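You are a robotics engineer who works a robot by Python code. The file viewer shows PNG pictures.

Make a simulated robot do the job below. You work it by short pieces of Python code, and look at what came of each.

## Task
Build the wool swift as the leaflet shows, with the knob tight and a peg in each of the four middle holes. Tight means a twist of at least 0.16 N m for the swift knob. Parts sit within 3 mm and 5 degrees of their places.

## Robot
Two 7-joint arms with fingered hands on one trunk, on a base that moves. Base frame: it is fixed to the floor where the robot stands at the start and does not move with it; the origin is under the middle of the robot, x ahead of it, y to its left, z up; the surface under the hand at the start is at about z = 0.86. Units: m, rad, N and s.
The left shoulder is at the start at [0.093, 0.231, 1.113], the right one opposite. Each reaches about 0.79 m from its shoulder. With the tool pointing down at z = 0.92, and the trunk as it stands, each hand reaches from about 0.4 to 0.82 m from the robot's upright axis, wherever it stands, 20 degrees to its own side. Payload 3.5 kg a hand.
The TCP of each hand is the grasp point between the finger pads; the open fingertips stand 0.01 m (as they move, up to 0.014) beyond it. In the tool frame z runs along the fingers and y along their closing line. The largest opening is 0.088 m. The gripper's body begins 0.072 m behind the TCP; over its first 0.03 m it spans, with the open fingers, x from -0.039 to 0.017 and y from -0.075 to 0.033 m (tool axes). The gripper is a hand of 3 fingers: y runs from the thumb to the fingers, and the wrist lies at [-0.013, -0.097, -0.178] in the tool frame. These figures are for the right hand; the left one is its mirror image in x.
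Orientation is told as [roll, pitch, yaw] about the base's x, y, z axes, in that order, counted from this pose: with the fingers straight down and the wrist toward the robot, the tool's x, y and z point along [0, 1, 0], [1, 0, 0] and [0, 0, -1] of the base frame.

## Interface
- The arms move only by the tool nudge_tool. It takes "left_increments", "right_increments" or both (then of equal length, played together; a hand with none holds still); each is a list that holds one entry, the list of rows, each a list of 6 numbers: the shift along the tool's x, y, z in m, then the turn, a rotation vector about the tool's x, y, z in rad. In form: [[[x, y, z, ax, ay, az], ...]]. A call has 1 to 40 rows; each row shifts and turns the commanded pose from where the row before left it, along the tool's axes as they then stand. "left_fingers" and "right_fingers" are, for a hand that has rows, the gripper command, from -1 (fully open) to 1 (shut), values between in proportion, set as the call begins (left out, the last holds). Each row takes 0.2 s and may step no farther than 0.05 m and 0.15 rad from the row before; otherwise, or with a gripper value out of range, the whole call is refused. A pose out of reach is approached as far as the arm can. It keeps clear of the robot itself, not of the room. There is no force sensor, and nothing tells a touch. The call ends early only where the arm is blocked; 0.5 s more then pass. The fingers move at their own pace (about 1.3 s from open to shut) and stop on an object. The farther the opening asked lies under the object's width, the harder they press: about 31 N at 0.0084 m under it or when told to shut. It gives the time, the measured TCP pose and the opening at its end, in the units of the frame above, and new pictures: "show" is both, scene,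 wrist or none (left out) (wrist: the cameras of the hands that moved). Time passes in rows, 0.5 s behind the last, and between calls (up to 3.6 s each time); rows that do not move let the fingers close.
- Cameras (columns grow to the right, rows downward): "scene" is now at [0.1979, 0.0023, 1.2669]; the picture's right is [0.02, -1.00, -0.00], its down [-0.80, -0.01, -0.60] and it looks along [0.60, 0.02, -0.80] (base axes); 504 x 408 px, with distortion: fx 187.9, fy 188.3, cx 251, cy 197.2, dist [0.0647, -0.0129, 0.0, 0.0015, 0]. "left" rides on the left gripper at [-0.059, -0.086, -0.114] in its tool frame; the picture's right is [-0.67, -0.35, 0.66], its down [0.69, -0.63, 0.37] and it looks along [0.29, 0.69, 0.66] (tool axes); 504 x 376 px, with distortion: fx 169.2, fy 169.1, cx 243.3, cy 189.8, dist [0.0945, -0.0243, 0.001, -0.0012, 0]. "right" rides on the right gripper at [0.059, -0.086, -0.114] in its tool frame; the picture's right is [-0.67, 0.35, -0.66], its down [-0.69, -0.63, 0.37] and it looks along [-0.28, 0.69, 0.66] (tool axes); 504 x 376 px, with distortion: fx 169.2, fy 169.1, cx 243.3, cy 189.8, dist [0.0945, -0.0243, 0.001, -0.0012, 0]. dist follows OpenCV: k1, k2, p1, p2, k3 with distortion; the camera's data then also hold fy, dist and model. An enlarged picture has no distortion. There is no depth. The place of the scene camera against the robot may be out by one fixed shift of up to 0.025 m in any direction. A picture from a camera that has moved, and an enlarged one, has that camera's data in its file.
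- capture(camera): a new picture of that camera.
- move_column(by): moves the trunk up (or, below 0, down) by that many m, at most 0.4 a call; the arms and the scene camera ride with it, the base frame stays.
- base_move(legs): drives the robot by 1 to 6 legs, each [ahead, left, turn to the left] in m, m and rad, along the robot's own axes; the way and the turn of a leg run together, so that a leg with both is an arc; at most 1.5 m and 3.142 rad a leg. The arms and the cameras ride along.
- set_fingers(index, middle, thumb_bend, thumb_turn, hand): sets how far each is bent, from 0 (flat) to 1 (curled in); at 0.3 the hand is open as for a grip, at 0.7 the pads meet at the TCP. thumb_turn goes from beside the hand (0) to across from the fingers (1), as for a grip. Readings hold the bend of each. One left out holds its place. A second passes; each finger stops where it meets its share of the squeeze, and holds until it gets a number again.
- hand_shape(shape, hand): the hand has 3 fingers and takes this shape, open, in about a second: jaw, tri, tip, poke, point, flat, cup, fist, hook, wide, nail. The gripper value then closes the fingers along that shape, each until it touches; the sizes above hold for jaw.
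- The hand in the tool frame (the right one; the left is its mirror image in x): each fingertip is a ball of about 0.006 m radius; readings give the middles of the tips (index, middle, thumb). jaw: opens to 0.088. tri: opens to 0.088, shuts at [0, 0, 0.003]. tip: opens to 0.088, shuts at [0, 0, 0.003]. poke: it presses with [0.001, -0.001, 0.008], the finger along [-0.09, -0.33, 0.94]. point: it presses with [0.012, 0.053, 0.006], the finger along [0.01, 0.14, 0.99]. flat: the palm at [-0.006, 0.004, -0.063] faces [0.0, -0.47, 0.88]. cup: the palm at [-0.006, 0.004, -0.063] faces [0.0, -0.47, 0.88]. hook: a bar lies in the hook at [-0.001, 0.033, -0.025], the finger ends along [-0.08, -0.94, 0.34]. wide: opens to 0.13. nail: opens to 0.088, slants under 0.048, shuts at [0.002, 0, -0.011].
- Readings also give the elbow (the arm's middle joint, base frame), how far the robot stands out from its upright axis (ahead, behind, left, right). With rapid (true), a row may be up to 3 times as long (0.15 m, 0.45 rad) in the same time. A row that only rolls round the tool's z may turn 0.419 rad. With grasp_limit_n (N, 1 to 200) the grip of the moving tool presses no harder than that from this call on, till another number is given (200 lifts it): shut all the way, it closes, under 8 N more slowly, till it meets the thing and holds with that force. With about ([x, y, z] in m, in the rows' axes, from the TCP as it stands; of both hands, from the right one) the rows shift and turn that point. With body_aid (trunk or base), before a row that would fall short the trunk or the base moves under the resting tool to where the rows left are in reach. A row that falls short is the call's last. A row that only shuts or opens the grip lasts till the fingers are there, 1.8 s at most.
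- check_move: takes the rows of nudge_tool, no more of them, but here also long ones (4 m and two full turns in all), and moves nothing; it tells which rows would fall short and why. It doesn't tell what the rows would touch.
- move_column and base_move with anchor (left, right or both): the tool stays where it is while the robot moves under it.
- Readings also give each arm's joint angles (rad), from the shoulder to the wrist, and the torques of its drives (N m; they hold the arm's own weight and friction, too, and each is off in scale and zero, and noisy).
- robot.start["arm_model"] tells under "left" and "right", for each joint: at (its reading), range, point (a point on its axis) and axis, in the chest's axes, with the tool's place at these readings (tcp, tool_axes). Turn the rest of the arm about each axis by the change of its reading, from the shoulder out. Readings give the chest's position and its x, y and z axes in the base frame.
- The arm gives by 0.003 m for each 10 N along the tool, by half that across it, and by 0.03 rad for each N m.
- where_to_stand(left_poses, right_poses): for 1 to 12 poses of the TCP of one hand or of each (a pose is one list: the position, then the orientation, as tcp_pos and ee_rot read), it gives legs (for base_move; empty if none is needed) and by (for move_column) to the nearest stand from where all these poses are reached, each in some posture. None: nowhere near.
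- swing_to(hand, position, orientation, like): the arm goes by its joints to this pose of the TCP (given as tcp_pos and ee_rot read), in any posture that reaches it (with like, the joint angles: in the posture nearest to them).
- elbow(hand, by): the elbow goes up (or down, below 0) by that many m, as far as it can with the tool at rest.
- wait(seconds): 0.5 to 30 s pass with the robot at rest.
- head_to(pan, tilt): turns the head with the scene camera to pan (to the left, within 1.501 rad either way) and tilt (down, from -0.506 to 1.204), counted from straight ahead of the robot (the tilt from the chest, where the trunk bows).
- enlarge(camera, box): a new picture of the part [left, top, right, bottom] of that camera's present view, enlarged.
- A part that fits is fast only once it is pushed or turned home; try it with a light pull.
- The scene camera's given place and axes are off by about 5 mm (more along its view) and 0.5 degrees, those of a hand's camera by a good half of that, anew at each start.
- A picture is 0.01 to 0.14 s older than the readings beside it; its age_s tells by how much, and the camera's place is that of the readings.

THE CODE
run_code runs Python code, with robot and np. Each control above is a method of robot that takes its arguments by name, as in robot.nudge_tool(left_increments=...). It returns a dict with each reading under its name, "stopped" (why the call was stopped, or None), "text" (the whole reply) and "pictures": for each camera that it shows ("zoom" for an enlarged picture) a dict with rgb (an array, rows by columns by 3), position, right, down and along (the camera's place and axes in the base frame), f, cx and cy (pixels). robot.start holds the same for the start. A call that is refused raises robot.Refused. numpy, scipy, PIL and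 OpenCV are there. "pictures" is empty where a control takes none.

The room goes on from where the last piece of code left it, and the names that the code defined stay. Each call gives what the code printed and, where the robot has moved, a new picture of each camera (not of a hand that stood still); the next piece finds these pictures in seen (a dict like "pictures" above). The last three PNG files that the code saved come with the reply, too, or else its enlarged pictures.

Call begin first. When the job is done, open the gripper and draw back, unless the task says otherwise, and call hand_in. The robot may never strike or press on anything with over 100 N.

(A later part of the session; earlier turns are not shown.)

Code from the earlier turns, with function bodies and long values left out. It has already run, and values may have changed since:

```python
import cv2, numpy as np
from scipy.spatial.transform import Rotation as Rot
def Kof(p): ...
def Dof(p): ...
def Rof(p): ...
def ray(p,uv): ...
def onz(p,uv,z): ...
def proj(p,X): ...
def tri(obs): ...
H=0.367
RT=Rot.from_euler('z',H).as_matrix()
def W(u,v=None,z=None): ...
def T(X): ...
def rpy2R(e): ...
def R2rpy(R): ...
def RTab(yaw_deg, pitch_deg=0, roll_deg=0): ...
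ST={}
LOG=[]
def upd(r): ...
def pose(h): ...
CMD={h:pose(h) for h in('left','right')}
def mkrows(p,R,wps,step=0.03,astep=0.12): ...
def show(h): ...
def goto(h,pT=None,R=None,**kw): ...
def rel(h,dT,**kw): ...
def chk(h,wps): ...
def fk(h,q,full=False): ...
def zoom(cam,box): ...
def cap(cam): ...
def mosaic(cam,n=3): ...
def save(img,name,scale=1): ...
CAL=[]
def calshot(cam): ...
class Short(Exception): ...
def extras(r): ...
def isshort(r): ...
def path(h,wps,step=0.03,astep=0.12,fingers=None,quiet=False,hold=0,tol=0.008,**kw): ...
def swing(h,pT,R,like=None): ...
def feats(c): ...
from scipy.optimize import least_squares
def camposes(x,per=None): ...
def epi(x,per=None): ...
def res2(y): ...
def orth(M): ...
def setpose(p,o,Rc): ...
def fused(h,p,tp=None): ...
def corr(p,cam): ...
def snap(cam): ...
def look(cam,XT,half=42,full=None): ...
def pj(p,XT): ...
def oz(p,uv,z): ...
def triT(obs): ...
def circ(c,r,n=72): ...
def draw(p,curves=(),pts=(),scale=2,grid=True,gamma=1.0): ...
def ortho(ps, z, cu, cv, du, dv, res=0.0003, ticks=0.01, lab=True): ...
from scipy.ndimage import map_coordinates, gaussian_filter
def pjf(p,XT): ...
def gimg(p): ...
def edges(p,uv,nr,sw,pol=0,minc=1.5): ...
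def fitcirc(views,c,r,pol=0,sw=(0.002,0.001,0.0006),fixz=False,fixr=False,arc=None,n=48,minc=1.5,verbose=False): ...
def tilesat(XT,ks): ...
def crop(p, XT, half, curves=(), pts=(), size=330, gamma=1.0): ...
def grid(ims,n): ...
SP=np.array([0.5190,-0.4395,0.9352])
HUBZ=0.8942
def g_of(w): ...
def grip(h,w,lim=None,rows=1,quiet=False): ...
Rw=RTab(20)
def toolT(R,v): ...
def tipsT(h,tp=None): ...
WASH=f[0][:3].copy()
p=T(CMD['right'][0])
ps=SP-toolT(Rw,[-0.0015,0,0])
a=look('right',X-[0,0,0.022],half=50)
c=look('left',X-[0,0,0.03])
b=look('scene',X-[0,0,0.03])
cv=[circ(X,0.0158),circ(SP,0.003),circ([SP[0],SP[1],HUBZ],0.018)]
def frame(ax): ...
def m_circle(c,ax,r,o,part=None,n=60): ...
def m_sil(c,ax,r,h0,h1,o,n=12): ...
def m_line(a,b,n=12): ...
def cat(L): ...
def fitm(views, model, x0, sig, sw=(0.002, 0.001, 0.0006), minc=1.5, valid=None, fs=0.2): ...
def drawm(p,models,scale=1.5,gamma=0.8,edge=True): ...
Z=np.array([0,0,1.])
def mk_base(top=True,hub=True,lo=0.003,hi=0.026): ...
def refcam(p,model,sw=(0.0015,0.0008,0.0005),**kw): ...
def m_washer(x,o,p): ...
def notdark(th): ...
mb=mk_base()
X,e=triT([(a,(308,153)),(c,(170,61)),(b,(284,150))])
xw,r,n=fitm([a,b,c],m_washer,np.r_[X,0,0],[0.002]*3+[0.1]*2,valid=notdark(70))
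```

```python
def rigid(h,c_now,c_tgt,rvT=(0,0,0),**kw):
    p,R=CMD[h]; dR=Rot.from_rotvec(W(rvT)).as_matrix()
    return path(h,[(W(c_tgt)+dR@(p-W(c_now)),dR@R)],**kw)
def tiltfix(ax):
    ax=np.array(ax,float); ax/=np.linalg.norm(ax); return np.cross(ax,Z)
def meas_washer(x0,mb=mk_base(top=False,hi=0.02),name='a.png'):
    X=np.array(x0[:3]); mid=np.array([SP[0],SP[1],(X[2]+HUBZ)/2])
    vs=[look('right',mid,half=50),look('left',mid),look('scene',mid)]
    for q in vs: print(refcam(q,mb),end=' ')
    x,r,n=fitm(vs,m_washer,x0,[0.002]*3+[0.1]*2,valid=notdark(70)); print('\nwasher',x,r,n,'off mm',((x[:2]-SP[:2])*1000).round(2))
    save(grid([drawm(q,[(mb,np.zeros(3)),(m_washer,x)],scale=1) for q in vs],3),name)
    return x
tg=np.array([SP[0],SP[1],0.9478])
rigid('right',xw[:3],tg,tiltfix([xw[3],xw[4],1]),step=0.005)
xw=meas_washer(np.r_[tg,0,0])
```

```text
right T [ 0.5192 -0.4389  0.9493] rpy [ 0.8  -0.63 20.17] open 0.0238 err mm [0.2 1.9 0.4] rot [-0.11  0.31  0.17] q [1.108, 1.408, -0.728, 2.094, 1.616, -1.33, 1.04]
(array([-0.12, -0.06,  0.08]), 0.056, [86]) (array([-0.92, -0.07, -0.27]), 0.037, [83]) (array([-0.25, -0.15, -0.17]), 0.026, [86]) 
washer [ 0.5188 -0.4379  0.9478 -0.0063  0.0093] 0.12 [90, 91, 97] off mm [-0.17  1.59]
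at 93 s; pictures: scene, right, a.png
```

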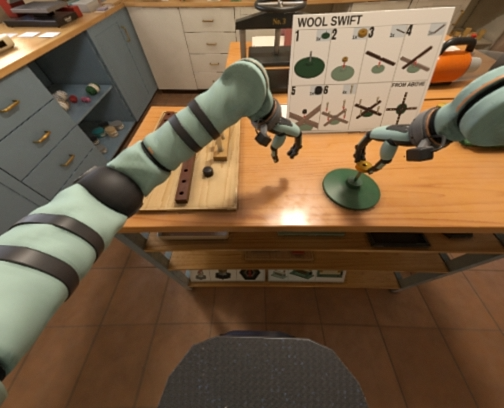

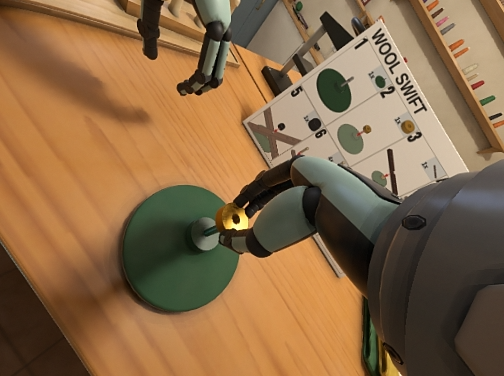

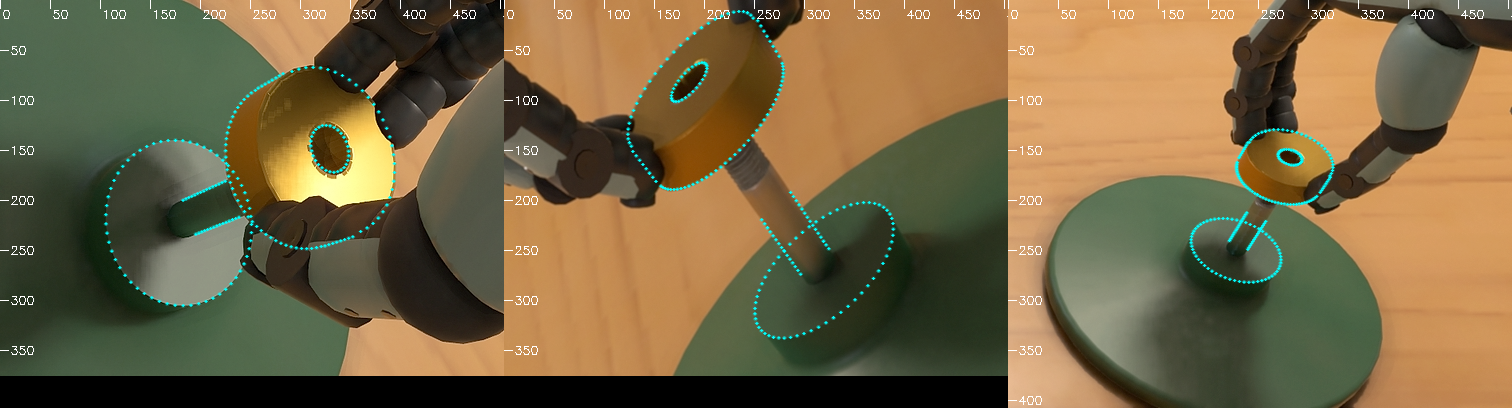

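```python
tg=np.array([SP[0],SP[1],0.9468])
rigid('right',xw[:3],tg,step=0.005)
xw=meas_washer(np.r_[tg,0,0])
```

```text
right T [ 0.5191 -0.4406  0.9475] rpy [ 0.8  -0.63 20.17] open 0.0238 err mm [-0.   1.8 -0.4] rot [-0.11  0.31  0.17] q [1.103, 1.412, -0.726, 2.094, 1.616, -1.325, 1.031]
(array([-0.25, -0.13, -1.05]), 0.048, [85]) (array([-0.81, -0.26, -0.42]), 0.035, [84]) (array([ 0.06, -0.41, -0.54]), 0.033, [86]) 
washer [ 0.5188 -0.4398  0.9474 -0.006   0.0112] 0.142 [92, 91, 97] off mm [-0.15 -0.28]
at 93 s; pictures: scene, a.png
```

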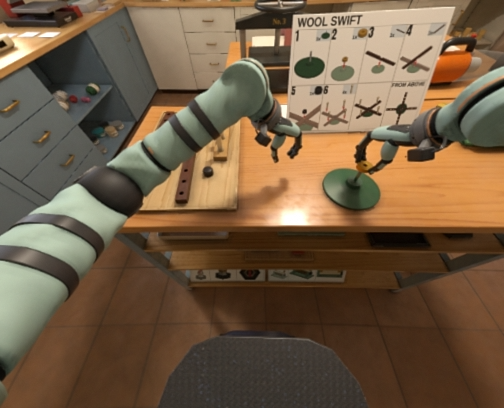

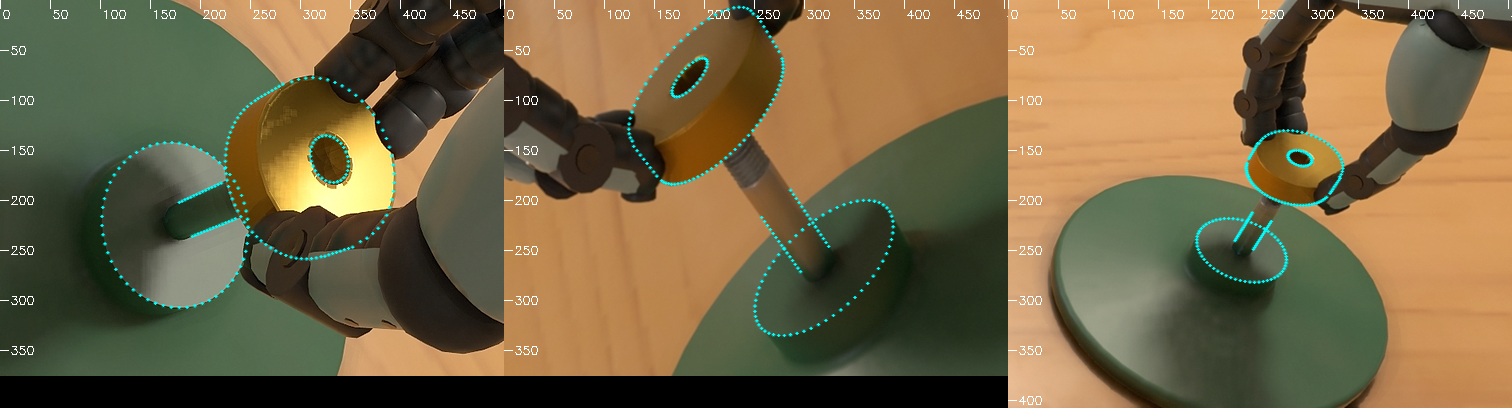

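```python
rel('right',[0.0001,0.0002,-0.006],step=0.002)
xw=meas_washer(np.r_[SP[0],SP[1],0.9414,0,0],mb=mk_base(top=False,hi=0.016))
```

```text
right T [ 0.5173 -0.4421  0.9425] rpy [ 0.8  -0.63 20.17] open 0.0231 err mm [-1.9  0.1  0.6] rot [-0.11  0.31  0.17] q [1.087, 1.412, -0.728, 2.098, 1.597, -1.309, 1.03]
(array([-0.63,  0.07, -0.01]), 0.052, [78]) (array([-0.88, -0.11, -0.32]), 0.043, [82]) (array([ 0.07, -0.39, -0.55]), 0.027, [85]) 
washer [ 0.5184 -0.44    0.9412  0.0033  0.0177] 0.14 [91, 91, 97] off mm [-0.59 -0.52]
at 94 s; pictures: scene, right, a.png
```

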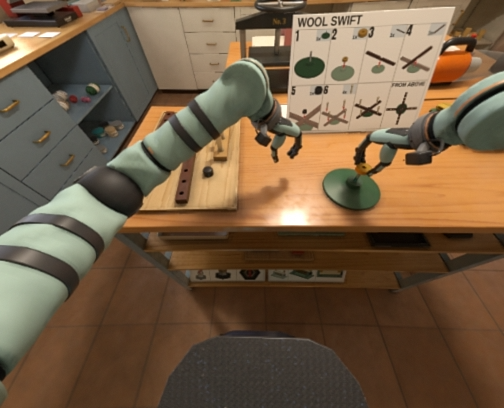

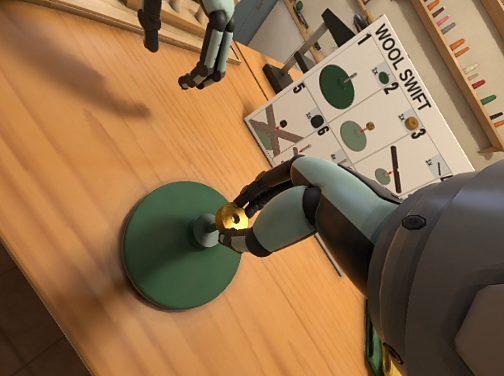

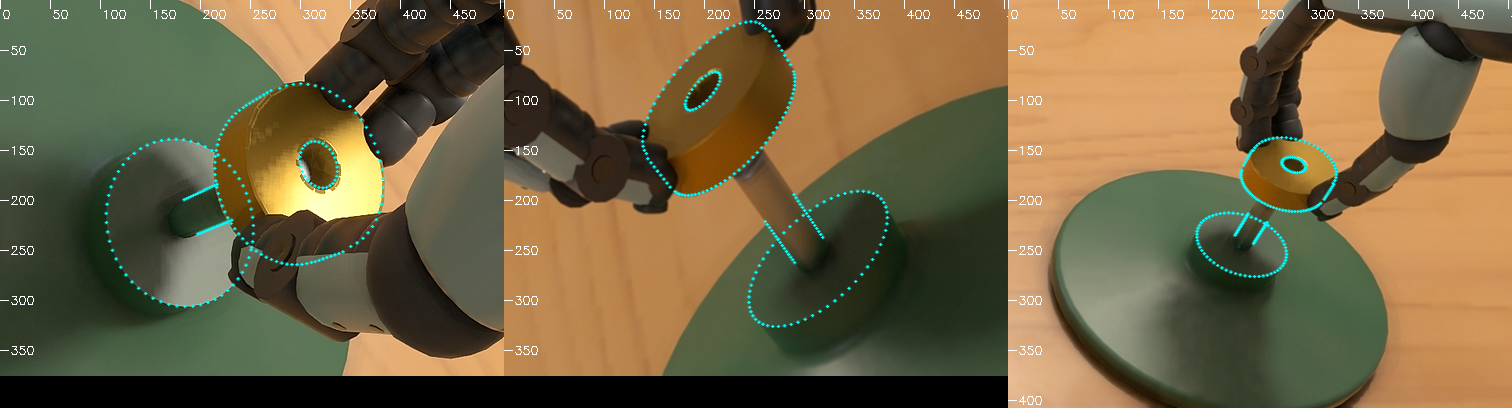

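```python
rel('right',[0.0007,0.0005,-0.016],step=0.003)
xw=meas_washer(np.r_[SP[0],SP[1],0.9252,0,0],mb=mk_base(top=False,hi=0.006),name='a.png')
if abs(xw[2]-0.9252)<0.0015:
    rel('right',[0,0,0.9047-xw[2]],step=0.003)
    vs=[look(cm,[SP[0],SP[1],0.905]) for cm in('right','left','scene')]
    x,r,n=fitm(vs,m_washer,np.r_[SP[0],SP[1],0.9047,0,0],[0.002]*3+[0.1]*2,valid=notdark(70)); print(x,r,ST['right_opening'])
    save(grid([drawm(q,[(m_washer,x)],scale=1) for q in vs],3),'b.png')
```

```text
right T [ 0.5191 -0.4414  0.9252] rpy [ 0.69 -0.97 20.23] open 0.0231 err mm [-0.8  0.3 -0.7] rot [-0.1  -0.05  0.23] q [1.028, 1.382, -0.709, 2.098, 1.534, -1.293, 1.028]
(array([-0.64, -0.78, -1.48]), 0.037, [51]) (array([-0.8 , -0.39, -0.51]), 0.077, [81]) (array([ 0.53, -0.77, -1.17]), 0.147, [80]) 
washer [ 0.5193 -0.4394  0.9248 -0.0108  0.0425] 0.189 [71, 78, 97] off mm [0.3  0.06]
right T [ 0.5203 -0.4407  0.9051] rpy [ 0.69 -0.97 20.23] open 0.0229 err mm [ 0.4  1.  -0.7] rot [-0.1  -0.05  0.23] q [0.988, 1.358, -0.723, 2.093, 1.466, -1.262, 1.028]
[ 0.5189 -0.4388  0.9043  0.0098  0.0114] 0.242 0.0229
at 98 s; pictures: scene, right, a.png, b.png
```

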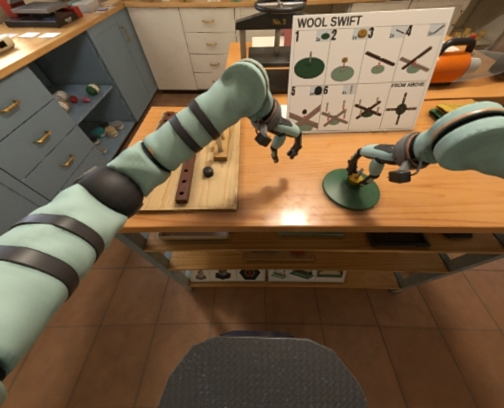

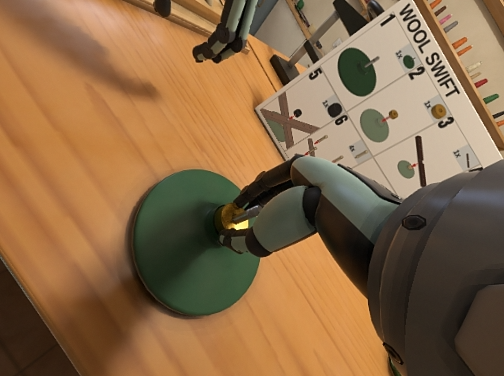

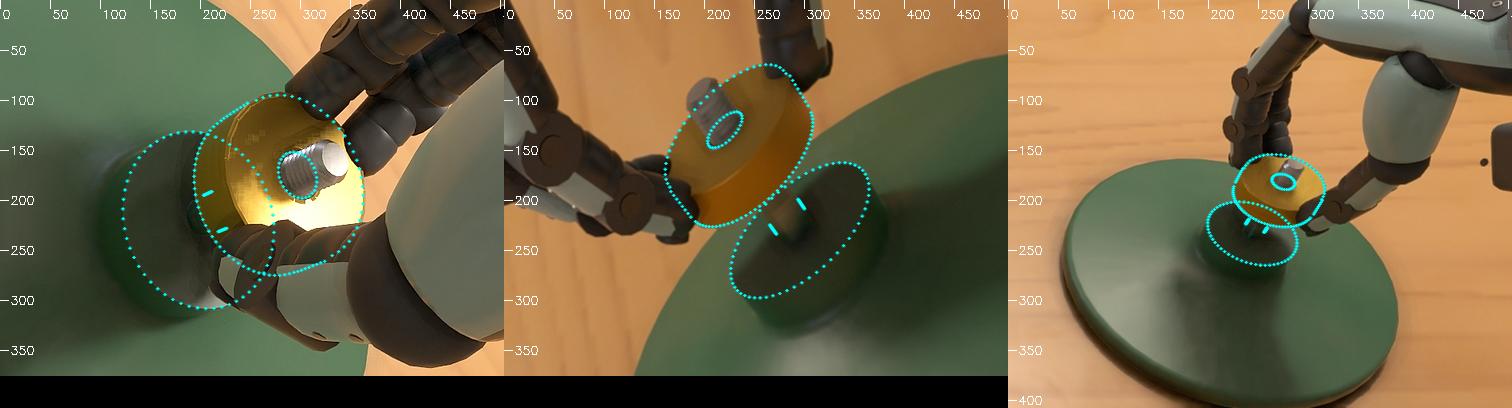

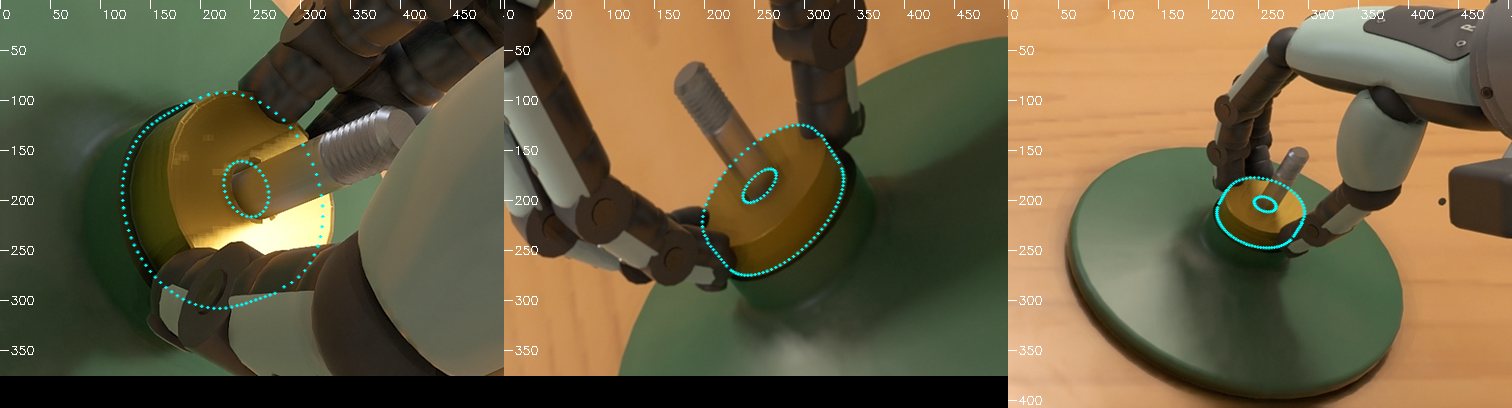

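```python
grip('right',0.055)
rel('right',[0,0,0.07],step=0.015)
vs=[look(cm,[SP[0],SP[1],0.91]) for cm in('right','left','scene')]
def m_tipfix(x,o,p):
    c=np.array([SP[0],SP[1],HUBZ])+x[:3]
    return cat([m_sil(c,Z,0.0039,0.013,0.026,o,n=15),m_circle(c+[0,0,SP[2]-HUBZ],Z,0.003,o,n=16),m_circle(c,Z,0.018,o,part=(-1.3,1.3),n=25)])
for q in vs: print(refcam(q,m_tipfix))
x,r,n=fitm(vs,m_washer,np.r_[SP[0],SP[1],0.9043,0,0],[0.002]*3+[0.1]*2); print(x,r)
save(grid([drawm(q,[(m_washer,x),(m_tipfix,np.zeros(3))],scale=1) for q in vs],3),'b.png')
path('left',[(W(0.55,-0.24,1.08),RTab(-60)),(W(0.42,0.12,1.15),RTab(-20))])
```

```text
right asked 0.055 open 0.0557 [0.45, 0.45, 0.45, 0.99] [[0.0046, 0.0325, 0.0023], [-0.0088, 0.034, 0.0035], [0.0003, -0.0343, 0.0032]] {}
right T [ 0.519 -0.44   0.975] rpy [ 0.63 -0.97 20.17] open 0.0564 err mm [-0.9  1.7 -0.8] rot [-0.16 -0.07  0.17] q [1.147, 1.417, -0.691, 2.082, 1.691, -1.388, 1.038]
(array([-0.26,  0.09,  0.06]), 0.03, [71])
(array([ 0.03, -4.91, -2.52]), 0.134, [70])
(array([ 10.05,  -8.11, -10.51]), 0.138, [71])
[ 0.5192 -0.4384  0.9034 -0.0448  0.0539] 0.237
left T [0.4184 0.1196 1.1504] rpy [  0.29   0.06 -19.88] open 0.0307 err mm [-1.6 -0.4  0.4] rot [ 0.29 -0.04  0.12] q [0.922, 1.948, -0.086, 2.03, 2.449, -1.571, 0.803]
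at 105 s; pictures: scene, right, left, b.png
```

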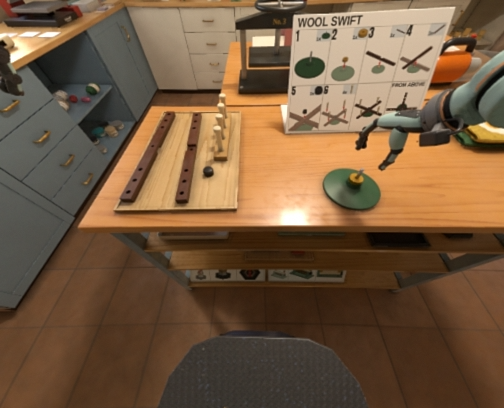

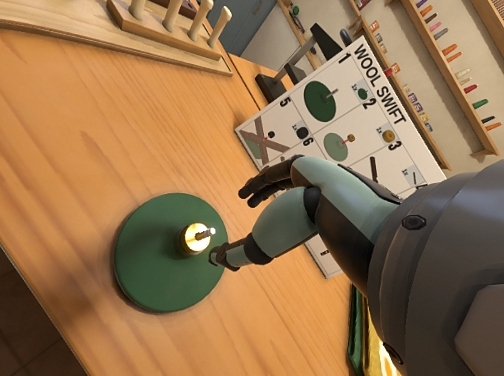

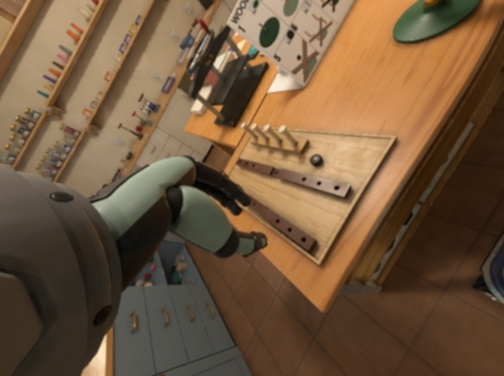

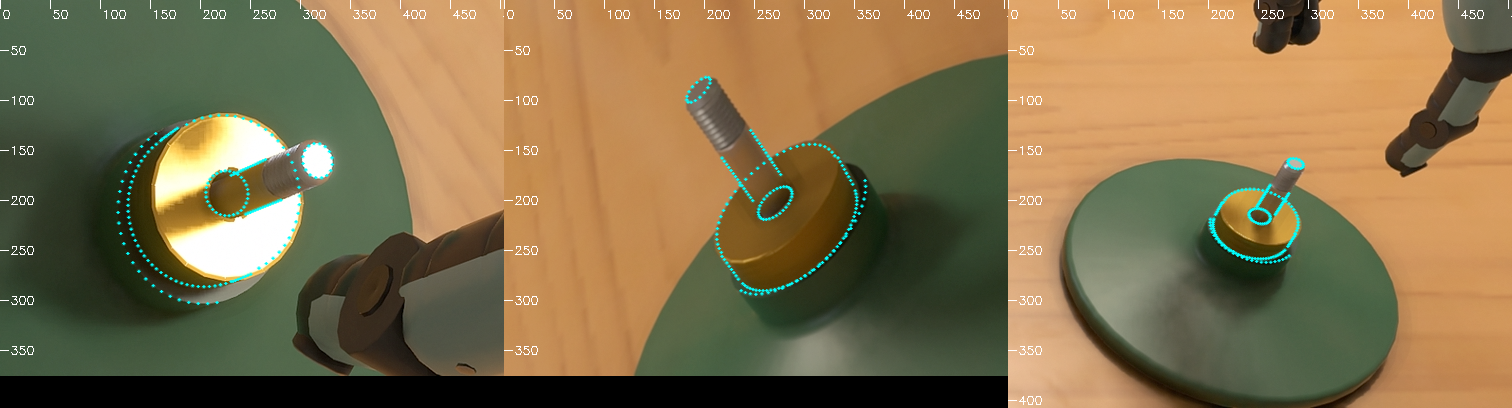

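```python
def fitm(views,model,x0,sig,sw=(0.002,0.001,0.0006),minc=1.5,valid=None,fs=0.2):
    x0=np.array(x0,float); x=x0.copy(); sig=np.array(sig,float)
    for s in sw:
        obs=[]
        for p in views:
            o=T(p['position']); P,Tn=model(x,o,p); uv=pjf(p,P); t=pjf(p,P+1e-4*Tn)-uv; nr=np.c_[t[:,1],-t[:,0]]; nr/=np.linalg.norm(nr,axis=1,keepdims=True)+1e-12
            dep=(P-o)@T(p['along']); h,w=p['rgb'].shape[:2]
            ins=(dep>0.02)&(uv[:,0]>0)&(uv[:,0]<w)&(uv[:,1]>0)&(uv[:,1]<h)
            if ins.sum()<2: continue
            k=np.median(dep[ins])/p['f']
            e,ok=edges(p,np.where(ins[:,None],uv,0),nr,max(1.5,s/k),0,minc); ok&=ins
            if valid is not None: ok&=valid(p,e,nr)
            obs.append((p,o,e,nr,ok,k))
        c=max(fs,s*200)
        def raw(z): return np.concatenate([(((pjf(p,model(z,o,p)[0])-e)*nr).sum(1)*k*1000)[ok] for p,o,e,nr,ok,k in obs])
        def f(z):
            r=raw(z); return np.r_[np.sign(r)*c*np.sqrt(np.log1p((r/c)**2)),(z-x0)/sig*0.3]
        so=least_squares(f,x,x_scale=sig); x=so.x
    return x,round(float(np.median(np.abs(raw(x)))),3),[int(ob[4].sum()) for ob in obs]
def refcam(p,model,sw=(0.0015,0.0008,0.0005),sig=0.001,**kw):
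    o=T(p['position']); d=model(np.zeros(3),o,p)[0].mean(0)-o; d/=np.linalg.norm(d)
    e1=np.cross(d,Z); e1/=np.linalg.norm(e1); B=np.array([e1,np.cross(d,e1),d])
    x,r,n=fitm([p],lambda z,o,p:model(z@B,o,p),np.zeros(3),[sig,sig,0.0002],sw=sw,**kw)
    p['position']=p['position']-W(x@B); return ((x@B)*1000).round(2),r,n
SL=dict(w=0.028,L=0.40,t=0.018,nw=0.028)
def slatR(x): return Rot.from_euler('xyz',x[3:6]).as_matrix()   # roll about length, pitch, yaw; origin = centre of the top plane
def mk_slat(kind,lim=0.21,skip=None,holes=True,bottom=True,n=14):
    def m(x,o,p):
        R=slatR(x); c=x[:3]; ol=R.T@(o-c); w=(x[6] if len(x)>6 else SL['w'])/2; nw=(x[7] if len(x)>7 else SL['nw'])/2; t=SL['t']; L=[]; e=min(lim,0.197)
        sd=1 if ol[1]>0 else -1
        for a,b in((-e,-0.018),(0.018,e)):
            for s in(1,-1): L.append(m_line([a,s*w,0],[b,s*w,0],n))
            if bottom: L.append(m_line([a,sd*w,-t],[b,sd*w,-t],n))
        if kind=='low':
            for s in(1,-1): L.append(m_line([s*nw,-0.011,0],[s*nw,0.011,0],6))
            L.append(m_circle(np.array([0,0,-t/2]),Z,0.0043,ol,n=24))
            L.append(m_line([-0.011,sd*w,-t/2],[0.011,sd*w,-t/2],5))
        else:
            L.append(m_circle(np.array([0,0,0.]),Z,0.0043,ol,n=24))
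            for s in(1,-1): L.append(m_line([-0.012,s*w,0],[0.012,s*w,0],4))
        if holes:
            for hx in(-0.18,-0.14,-0.10,0.10,0.14,0.18):
                if abs(hx)<lim: L.append(m_circle(np.array([hx,0,0.]),Z,0.0055,ol,n=16))
        P,Tn=cat(L)
        if skip is not None:
            k=~((P[:,0]>skip[0])&(P[:,0]<skip[1])); P,Tn=P[k],Tn[k]
        return P@R.T+c,Tn@R.T
    return m
tl=[t for k in(4,5,6,7,22,23,24,26) for t in CAL[k]['ct']]
xl,r,n=fitm(tl,mk_slat('low'),[0.6608,0.0139,0.8867,0,0,np.radians(4.82),0.028,0.028],[0.001]*3+[0.01]*3+[0.003]*2); print(xl,r)
xu,r,n=fitm(tl,mk_slat('up'),[0.6632,0.1311,0.8867,0,0,np.radians(-0.53),0.028,0.028],[0.001]*3+[0.01]*3+[0.003]*2); print(xu,r)
ims=[drawm(crop(tilesat(xl[:3],[k]),xl[:3],0.05,size=500),[(mk_slat('low'),xl)],scale=1) for k in(7,22,24)]
ims+=[drawm(crop(tilesat(xu[:3],[k]),xu[:3],0.05,size=500),[(mk_slat('up'),xu)],scale=1) for k in(4,22,24)]
save(grid(ims,3),'a.png')
```

```text
[ 0.6609  0.014   0.8866 -0.0029  0.0001  0.0847  0.0279  0.0249] 0.229
[ 0.6634  0.1312  0.8865  0.0009 -0.0004 -0.0081  0.0279  0.028 ] 0.227
at 105 s; pictures: a.png
```

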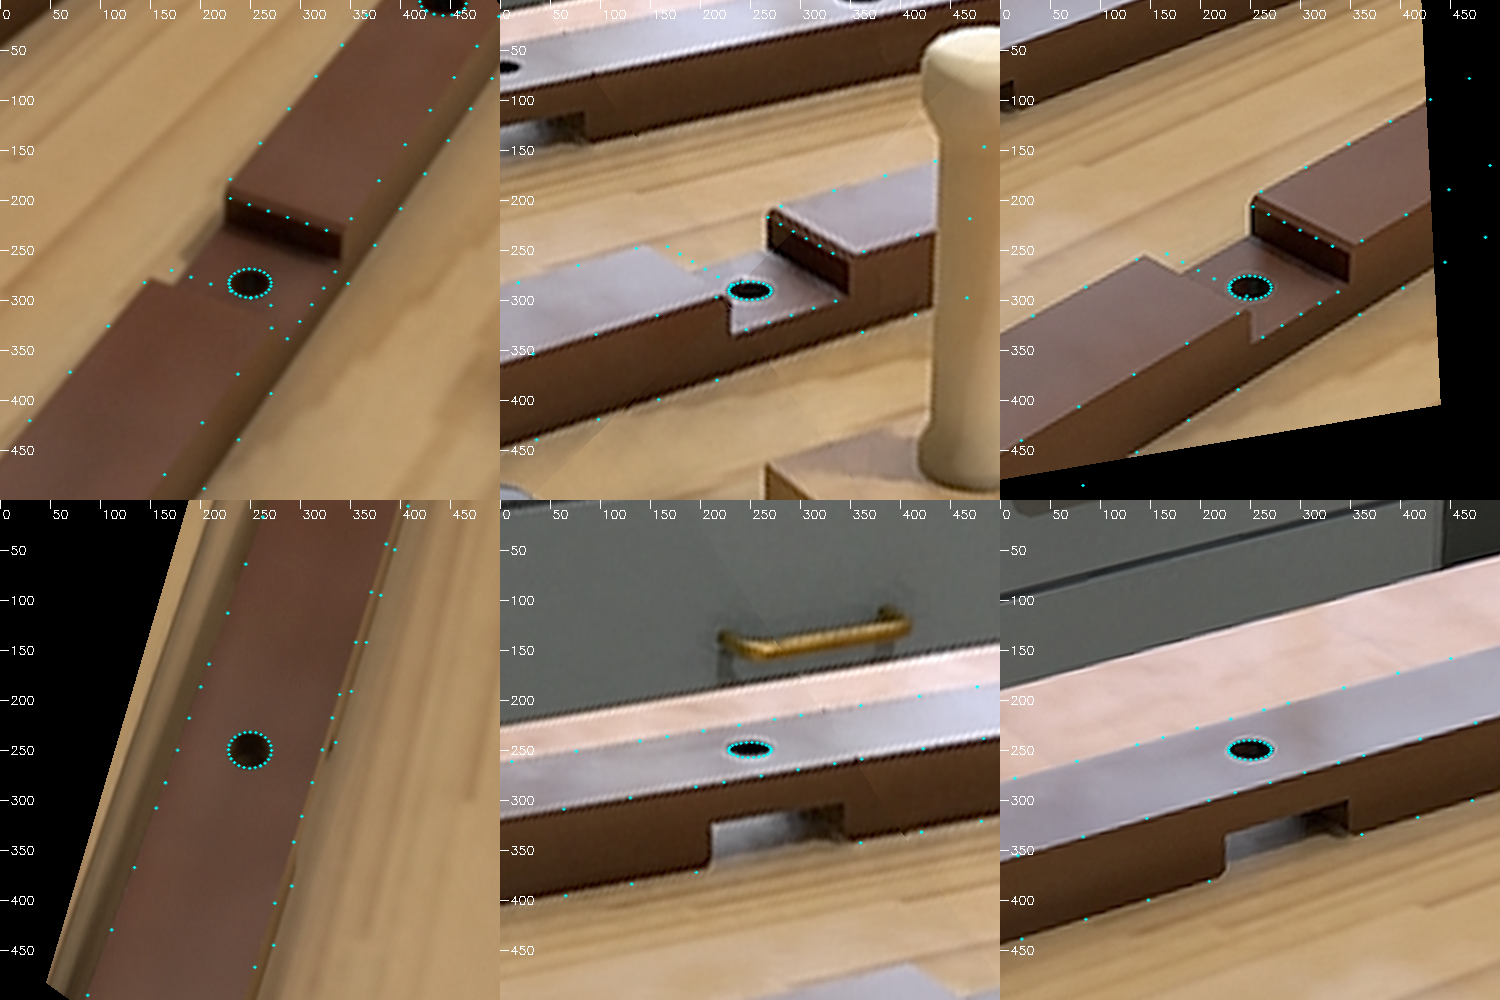

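```python
SL['nw']=0.031
rel('right',[0,0,0.08],quiet=True)
goto('right',[0.46,-0.55,1.12],RTab(20))
def bmove(du,dv,dth=0.0,**kw):
    x,y,th=ST['robot x, y, heading']; d=W(du,dv,0); c,s=np.cos(th),np.sin(th)
    r=upd(robot.base_move(legs=[[float(c*d[0]+s*d[1]),float(-s*d[0]+c*d[1]),dth]],**kw))
    x,y,th=ST['robot x, y, heading']; print('robot',T([x,y,0])[:2],round(th-H,4),r['stopped'],{k:v for k,v in extras(r).items() if 'joints allow' not in k})
    for h in('left','right'): CMD[h]=pose(h)
    if r['stopped']: raise Short(r['stopped'])
    return r
bmove(0.06,0.0)
show('left');show('right')
yl=np.degrees(xl[5]); Rl=RTab(yl-90)
gl=xl[:3]+slatR(xl)@[0.025,0,0]; print(gl)
chk('left',[([gl[0],gl[1],1.0],Rl),([gl[0],gl[1],0.88],Rl)]);
q=look('scene',xl[:3],half=80); print(refcam(q,lambda z,o,p:mk_slat('low')(np.r_[xl[:3]+z,xl[3:6]],o,p),sw=(0.004,0.002,0.001),sig=0.003))
```

```text
right T [ 0.4584 -0.5473  1.1179] rpy [ 0.11  0.   20.34] open 0.0564 err mm [-1.6  2.7 -2.1] rot [0.11 0.04 0.34] q [1.21, 1.895, -0.527, 1.95, 2.339, -1.466, 0.644]
robot [ 0.0591 -0.2005] -0.002 None {}
left T [0.4763 0.1174 1.1512] rpy [  0.29  -0.06 -20.  ] open 0.0307 err mm [0. 0. 0.] rot [0. 0. 0.] q [0.918, 1.948, -0.082, 2.028, 2.449, -1.571, 0.803]
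right T [ 0.5168 -0.5493  1.1202] rpy [ 0.06  0.06 20.05] open 0.0564 err mm [0. 0. 0.] rot [0. 0. 0.] q [1.211, 1.894, -0.525, 1.95, 2.339, -1.471, 0.649]
[0.6858 0.0161 0.8866]
every row is in reach
left fingertips at the last pose, as now bent (base frame): [[0.641, 0.241, 0.877], [0.653, 0.247, 0.877], [0.627, 0.282, 0.878]]
(array([-0.17,  0.16, -0.3 ]), 0.268, [216])
at 110 s; pictures: scene, right, left, 456_zoom.png
```

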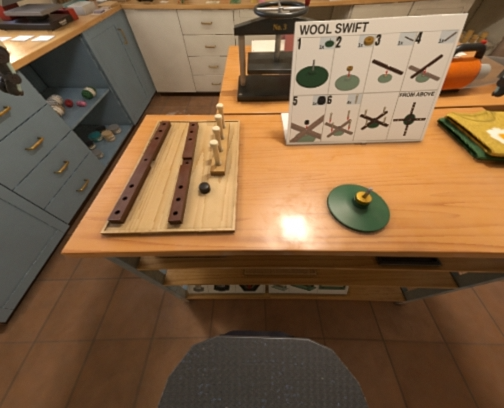

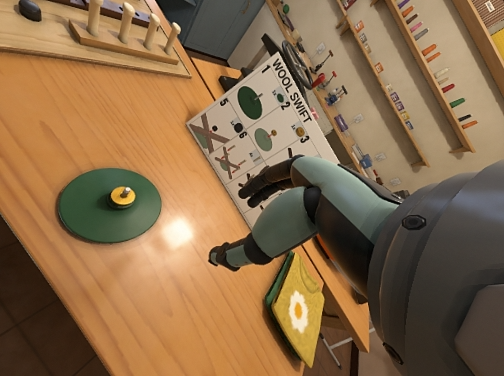

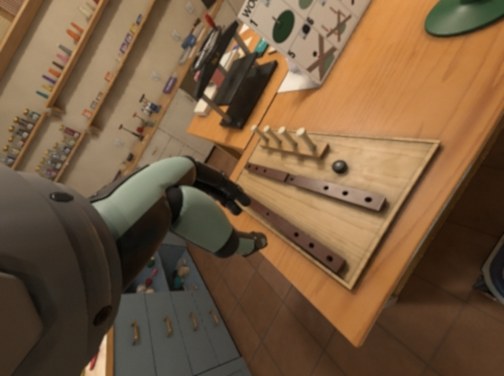

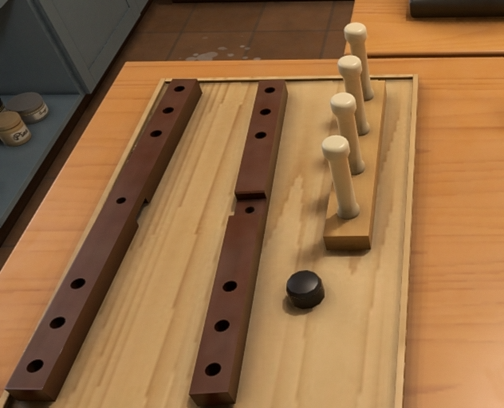

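```python
grip('left',0.046,quiet=True)
path('left',[(W(0.60,0.06,1.06),RTab(-60)),(W(gl[0],gl[1],1.0),Rl),(W(gl[0],gl[1],0.905),Rl)])
a=look('left',xl[:3],half=60); b=look('scene',gl); c=look('right',gl)
ms=mk_slat('low')
x1,r,n=fitm([a],mk_slat('low',lim=0.12),xl[:6],[0.002,0.002,0.0003,0.001,0.001,0.001]); print(x1-xl[:6],r)
print('tool',T(a['tool'][0]),gl)
save(grid([draw(q,[],tipsT('left',a['tool']),scale=1) if i else drawm(q,[(ms,xl[:6])],scale=1) for i,q in enumerate((a,b,c))],3),'a.png')
```

```text
left T [0.6894 0.0162 0.9042] rpy [ -0.23  -0.11 -85.43] open 0.0445 err mm [ 3.6  0.1 -0.8] rot [-0.13  0.22 -0.28] q [1.255, 0.707, -0.401, 0.972, 2.162, -1.991, -0.482]
[ 0.0006  0.0009 -0.     -0.     -0.0001 -0.0001] 0.112
tool [0.6884 0.0159 0.9044] [0.6858 0.0161 0.8866]
at 114 s; pictures: scene, left, a.png
```

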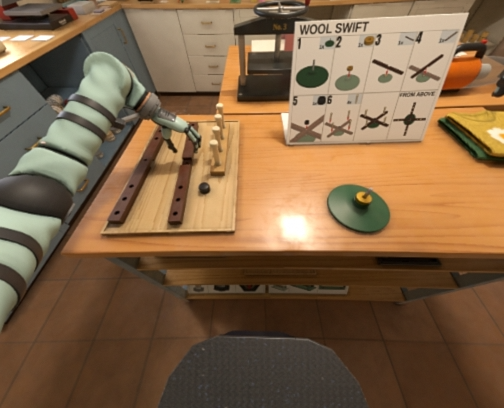

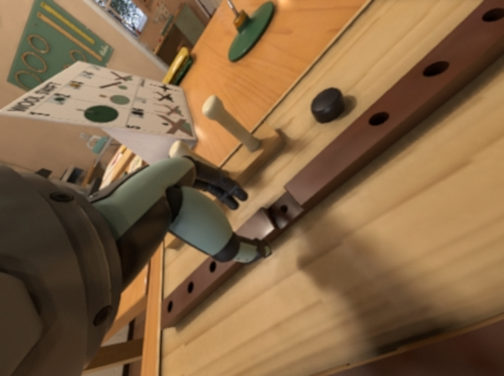

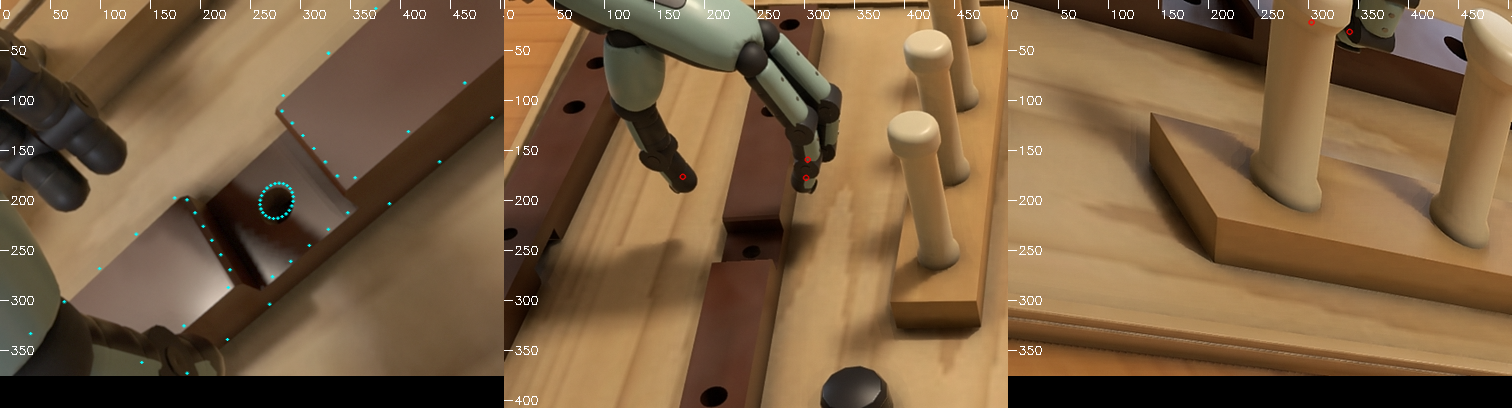

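```python
goto('left',[gl[0]-0.002,gl[1]+0.0003,0.8812],RTab(yl-90+0.2),step=0.008)
a=look('left',xl[:3],half=60); print('tool',T(a['tool'][0]))
grip('left',0.0,lim=200,rows=5)
def meas_slat(kind,x0,specs,refm=None,name='a.png',sw=(0.004,0.002,0.001,0.0006),skip=None,sig=(0.003,)*3+(0.03,)*3,cols=3,scale=1):
    vs=[]
    for cam,X,half in specs:
        q=look(cam,X,half=half); vs.append(q)
    if refm is not None:
        for cam in dict.fromkeys(s[0] for s in specs):
            qs=[q for q in vs if q['cam']==cam]; o0=qs[0]['position'].copy()
            print(cam,refcam(qs[0],refm),end=' ')
            for q in qs[1:]: q['position']=q['position']+qs[0]['position']-o0
        print()
    m=mk_slat(kind,skip=skip,n=30)
    x,r,n=fitm(vs,m,x0,sig,sw=sw); print('slat',x[:3],'deg',np.degrees(x[3:]).round(2),r,n)
    save(grid([drawm(q,[(m,x)]+([(refm,np.zeros(3))] if refm else []),scale=scale) for q in vs],cols),name)
    return x,vs
rel('left',[0,0,0.015],step=0.005)
X=xl[:3]+[0,0,0.015]
x,vs=meas_slat('low',np.r_[X,xl[3:6]],[('left',X,60),('left',X-[0.13,0,0],90),('scene',X,70)])
print(ST['left_opening'],ST['left_fingertips'])
```

```text
left T [0.6861 0.0175 0.8802] rpy [  0.11  -0.11 -85.08] open 0.0445 err mm [ 2.2  1.1 -1. ] rot [-0.1  -0.12 -0.13] q [1.204, 0.698, -0.394, 0.997, 2.117, -1.944, -0.518]
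tool [0.6851 0.0163 0.8807]
left asked 0.0 open 0.0212 [0.6, 0.6, 0.59, 1.0] [[-0.0012, 0.018, 0.0026], [0.009, 0.0167, 0.0031], [-0.001, -0.016, 0.0023]] {}
left T [0.6867 0.0158 0.8977] rpy [  0.11  -0.11 -85.08] open 0.0212 err mm [ 2.8 -0.6  1.5] rot [-0.1  -0.12 -0.13] q [1.232, 0.709, -0.4, 0.998, 2.143, -1.969, -0.487]
slat [0.6635 0.0118 0.9002] deg [0.89 0.13 5.16] 0.586 [57, 39, 217]
0.0212 [[-0.0012, 0.018, 0.0026], [0.009, 0.0167, 0.0031], [0.0007, -0.0163, 0.0018]]
at 119 s; pictures: scene, left, a.png
```

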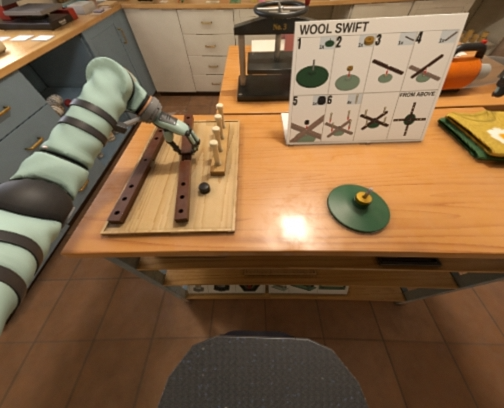

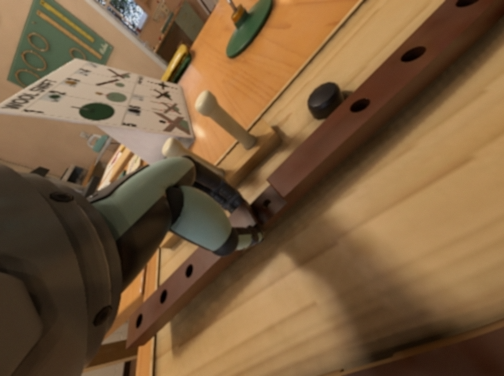

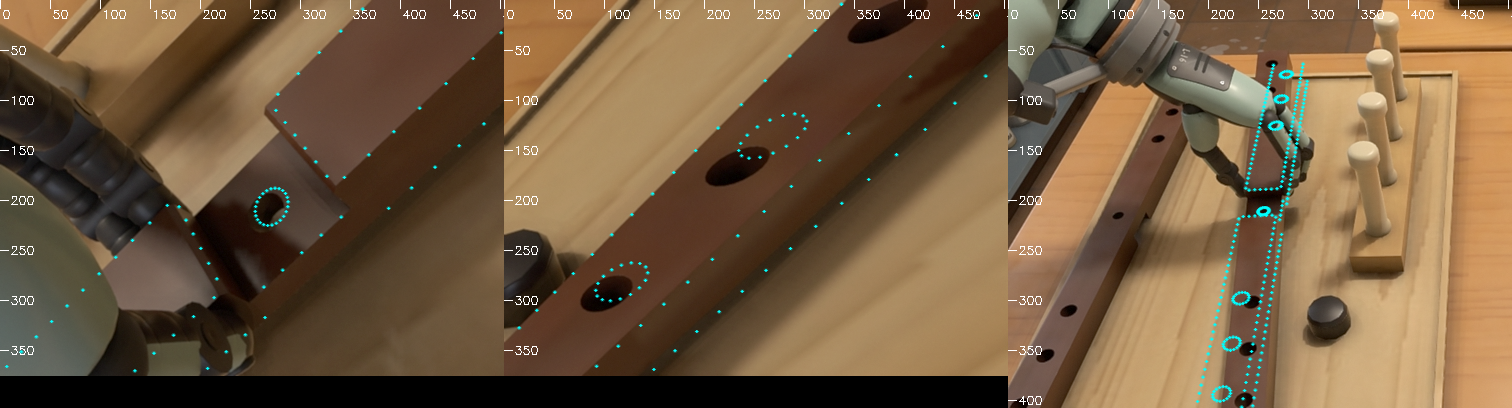

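```python
def slat_pts(obs,x0,kind='low'):
    def f(x):
        R=slatR(x); r=[]
        for p,hx,uv in obs:
            r+=list(pjf(p,x[:3]+R@[hx,0,-0.009 if (hx==0 and kind=='low') else 0])[0]-uv)
        return np.r_[r,(x[3]-x0[3])*30]
    s=least_squares(f,x0,x_scale=[0.001]*3+[0.01]*3); print(s.x[:3],np.degrees(s.x[3:]).round(2),np.abs(s.fun).max()); return s.x
fl=snap('left')
x=slat_pts([(fl,-0.1,(360,105)),(fl,-0.14,(413,54)),(fl,0.1,(189,271)),(fl,0.14,(164,297)),(fl,0.18,(139,321)),(vs[0],0,(270,207)),(vs[2],-0.1,(245,301)),(vs[2],-0.14,(240,348)),(vs[2],-0.18,(236,400)),(vs[2],0.18,(264,63))],np.r_[X,xl[3:6]])
x,vs=meas_slat('low',x,[('left',X,60),('left',X-[0.13,0,0],90),('left',X+[0.13,0,0.01],50),('scene',X,70),('right',X,60)],sw=(0.002,0.001,0.0006))
```

```text
[0.6634 0.0121 0.9006] [ 0.38 -3.48  8.71] 2.0706234405233204
slat [0.6642 0.0121 0.9003] deg [-0.13 -3.42  8.46] 0.183 [65, 94, 68, 289, 35]
at 119 s; pictures: a.png
```

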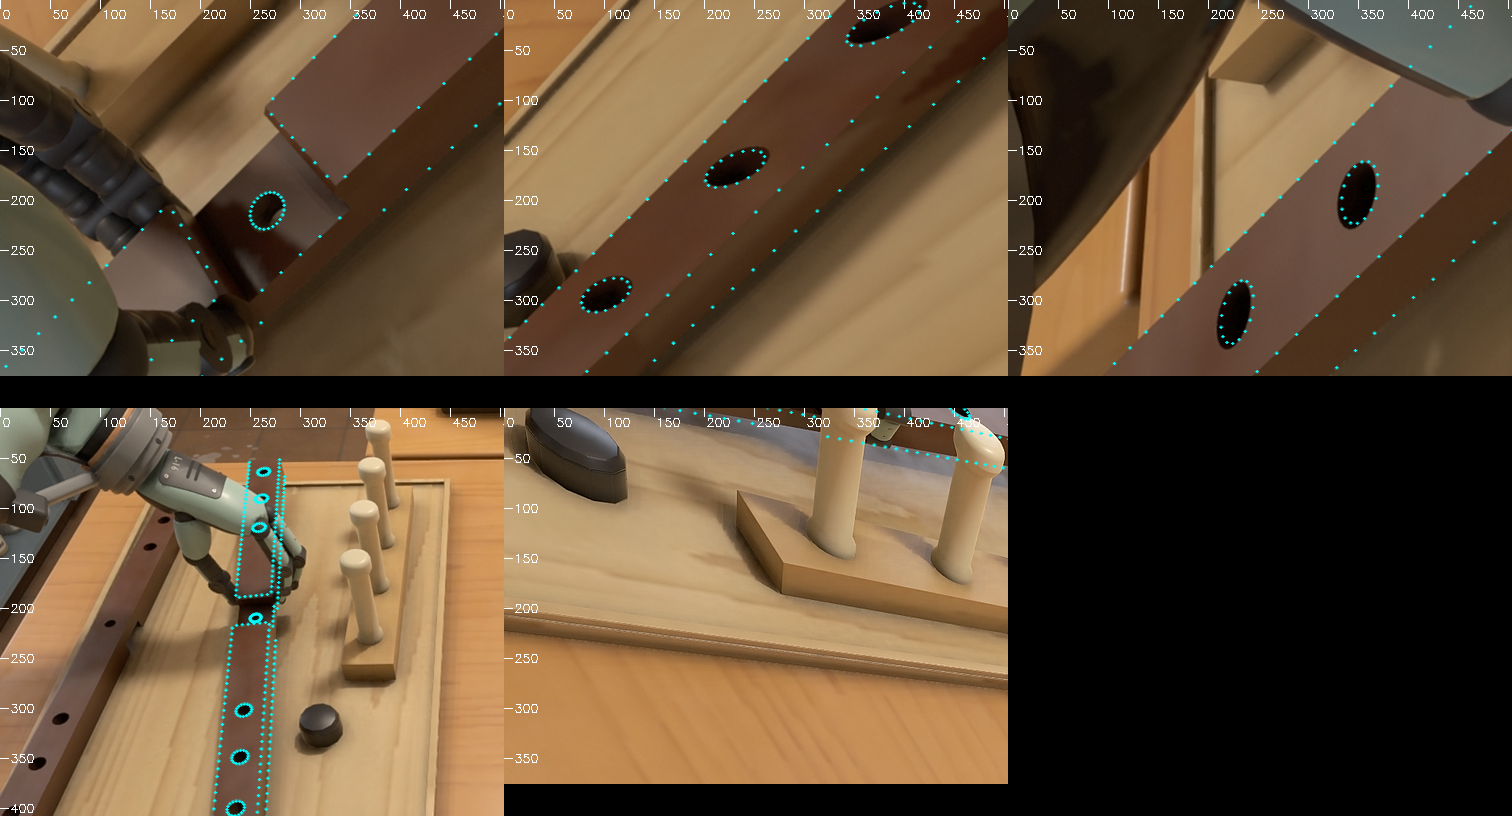

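```python
def inhand(h,x,tp):
    p,R=tp; return R.T@(W(x[:3])-p), R.T@RT@slatR(x)
def fromhand(ih,tp):
    p,R=tp; return np.r_[T(p+R@ih[0]),Rot.from_matrix(RT.T@R@ih[1]).as_euler('xyz')]
def track_slat(h,kind,x0,skip=None,name='a.png'):
    X=x0[:3]; d=slatR(x0)[:,0]
    return meas_slat(kind,x0,[(h,X,60),(h,X-0.13*d,90),(h,X+0.13*d,50),('scene',X,70)],name=name,skip=skip,cols=4,sw=(0.005,0.003,0.0015,0.0008))
IH=inhand('left',x,vs[0]['tool']); print(IH)
rel('left',[0,0,0.015],step=0.005)
x,vs=track_slat('left','low',fromhand(IH,pose('left')))
upd(robot.wait(seconds=3))
x,vs=track_slat('left','low',x,name='b.png')
print(ST['left_opening'],ST['left_fingertips'])
```

```text
(array([-0.0226,  0.0018, -0.0029]), array([[ 0.9965, -0.0612, -0.0574],
       [-0.0611, -0.9981,  0.0034],
       [-0.0575,  0.0001, -0.9983]]))
left T [0.6865 0.0169 0.9112] rpy [  0.11   0.   -85.08] open 0.0208 err mm [2.6 0.5 0. ] rot [ 0.01 -0.11 -0.13] q [1.253, 0.724, -0.403, 1.007, 2.171, -1.991, -0.456]
slat [0.6635 0.0135 0.9144] deg [ 0.08 -3.72  8.08] 0.177 [65, 82, 98, 282]
slat [0.659  0.0137 0.9156] deg [-0.87 -3.44  7.83] 0.652 [24, 19, 38, 147]
0.0112 [[-0.0045, 0.0016, -0.0003], [0.0118, 0.0232, 0.0051], [-0.0024, -0.0069, 0.0012]]
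at 122 s; pictures: scene, left
```

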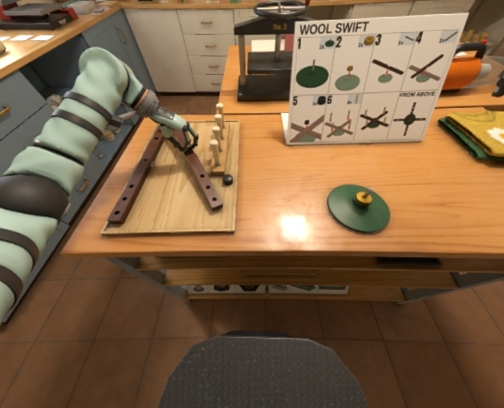

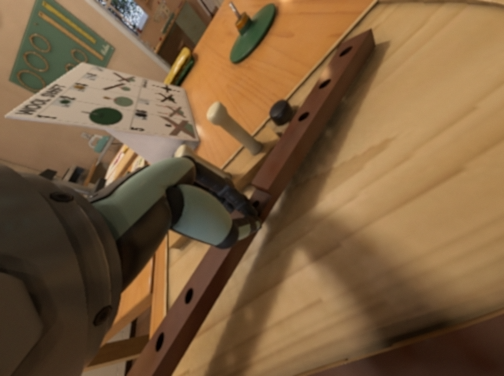

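```python
a=look('left',x[:3],half=60); b=look('scene',x[:3],half=42); c=look('scene',[0.6,-0.07,0.88],half=42); d=look('right',[0.6,-0.07,0.88],half=70); e=corr(zoom('left',[200,60,330,170]),'left'); f_=look('scene',[0.66,0.03,0.88],half=90)
save(grid([draw(q,[],tipsT('left',a['tool']),scale=1,gamma=0.7) for q in (a,b,c,d,e,f_)],3),'c.png')
print(tipsT('left',a['tool']))
for l in LOG[-4:]: print(l['t'],l['left_opening'],l['left_bend'],l['left_fingertips'])
```

```text
[[ 0.6822  0.0151  0.9123]
 [ 0.7003 -0.005   0.9069]
 [ 0.6835  0.0237  0.9108]]
117.6 0.0212 [0.6, 0.6, 0.59, 1.0] [[-0.0012, 0.018, 0.0026], [0.009, 0.0167, 0.0031], [-0.001, -0.016, 0.0023]]
118.5 0.0212 [0.6, 0.6, 0.6, 1.0] [[-0.0012, 0.018, 0.0026], [0.009, 0.0167, 0.0031], [0.0007, -0.0163, 0.0018]]
119.4 0.0208 [0.6, 0.6, 0.6, 1.0] [[-0.0017, 0.0172, 0.0027], [0.009, 0.0167, 0.0031], [0.0013, -0.0162, 0.0022]]
122.4 0.0112 [0.72, 0.53, 0.66, 1.0] [[-0.0045, 0.0016, -0.0003], [0.0118, 0.0232, 0.0051], [-0.0024, -0.0069, 0.0012]]
at 122 s; pictures: c.png
```

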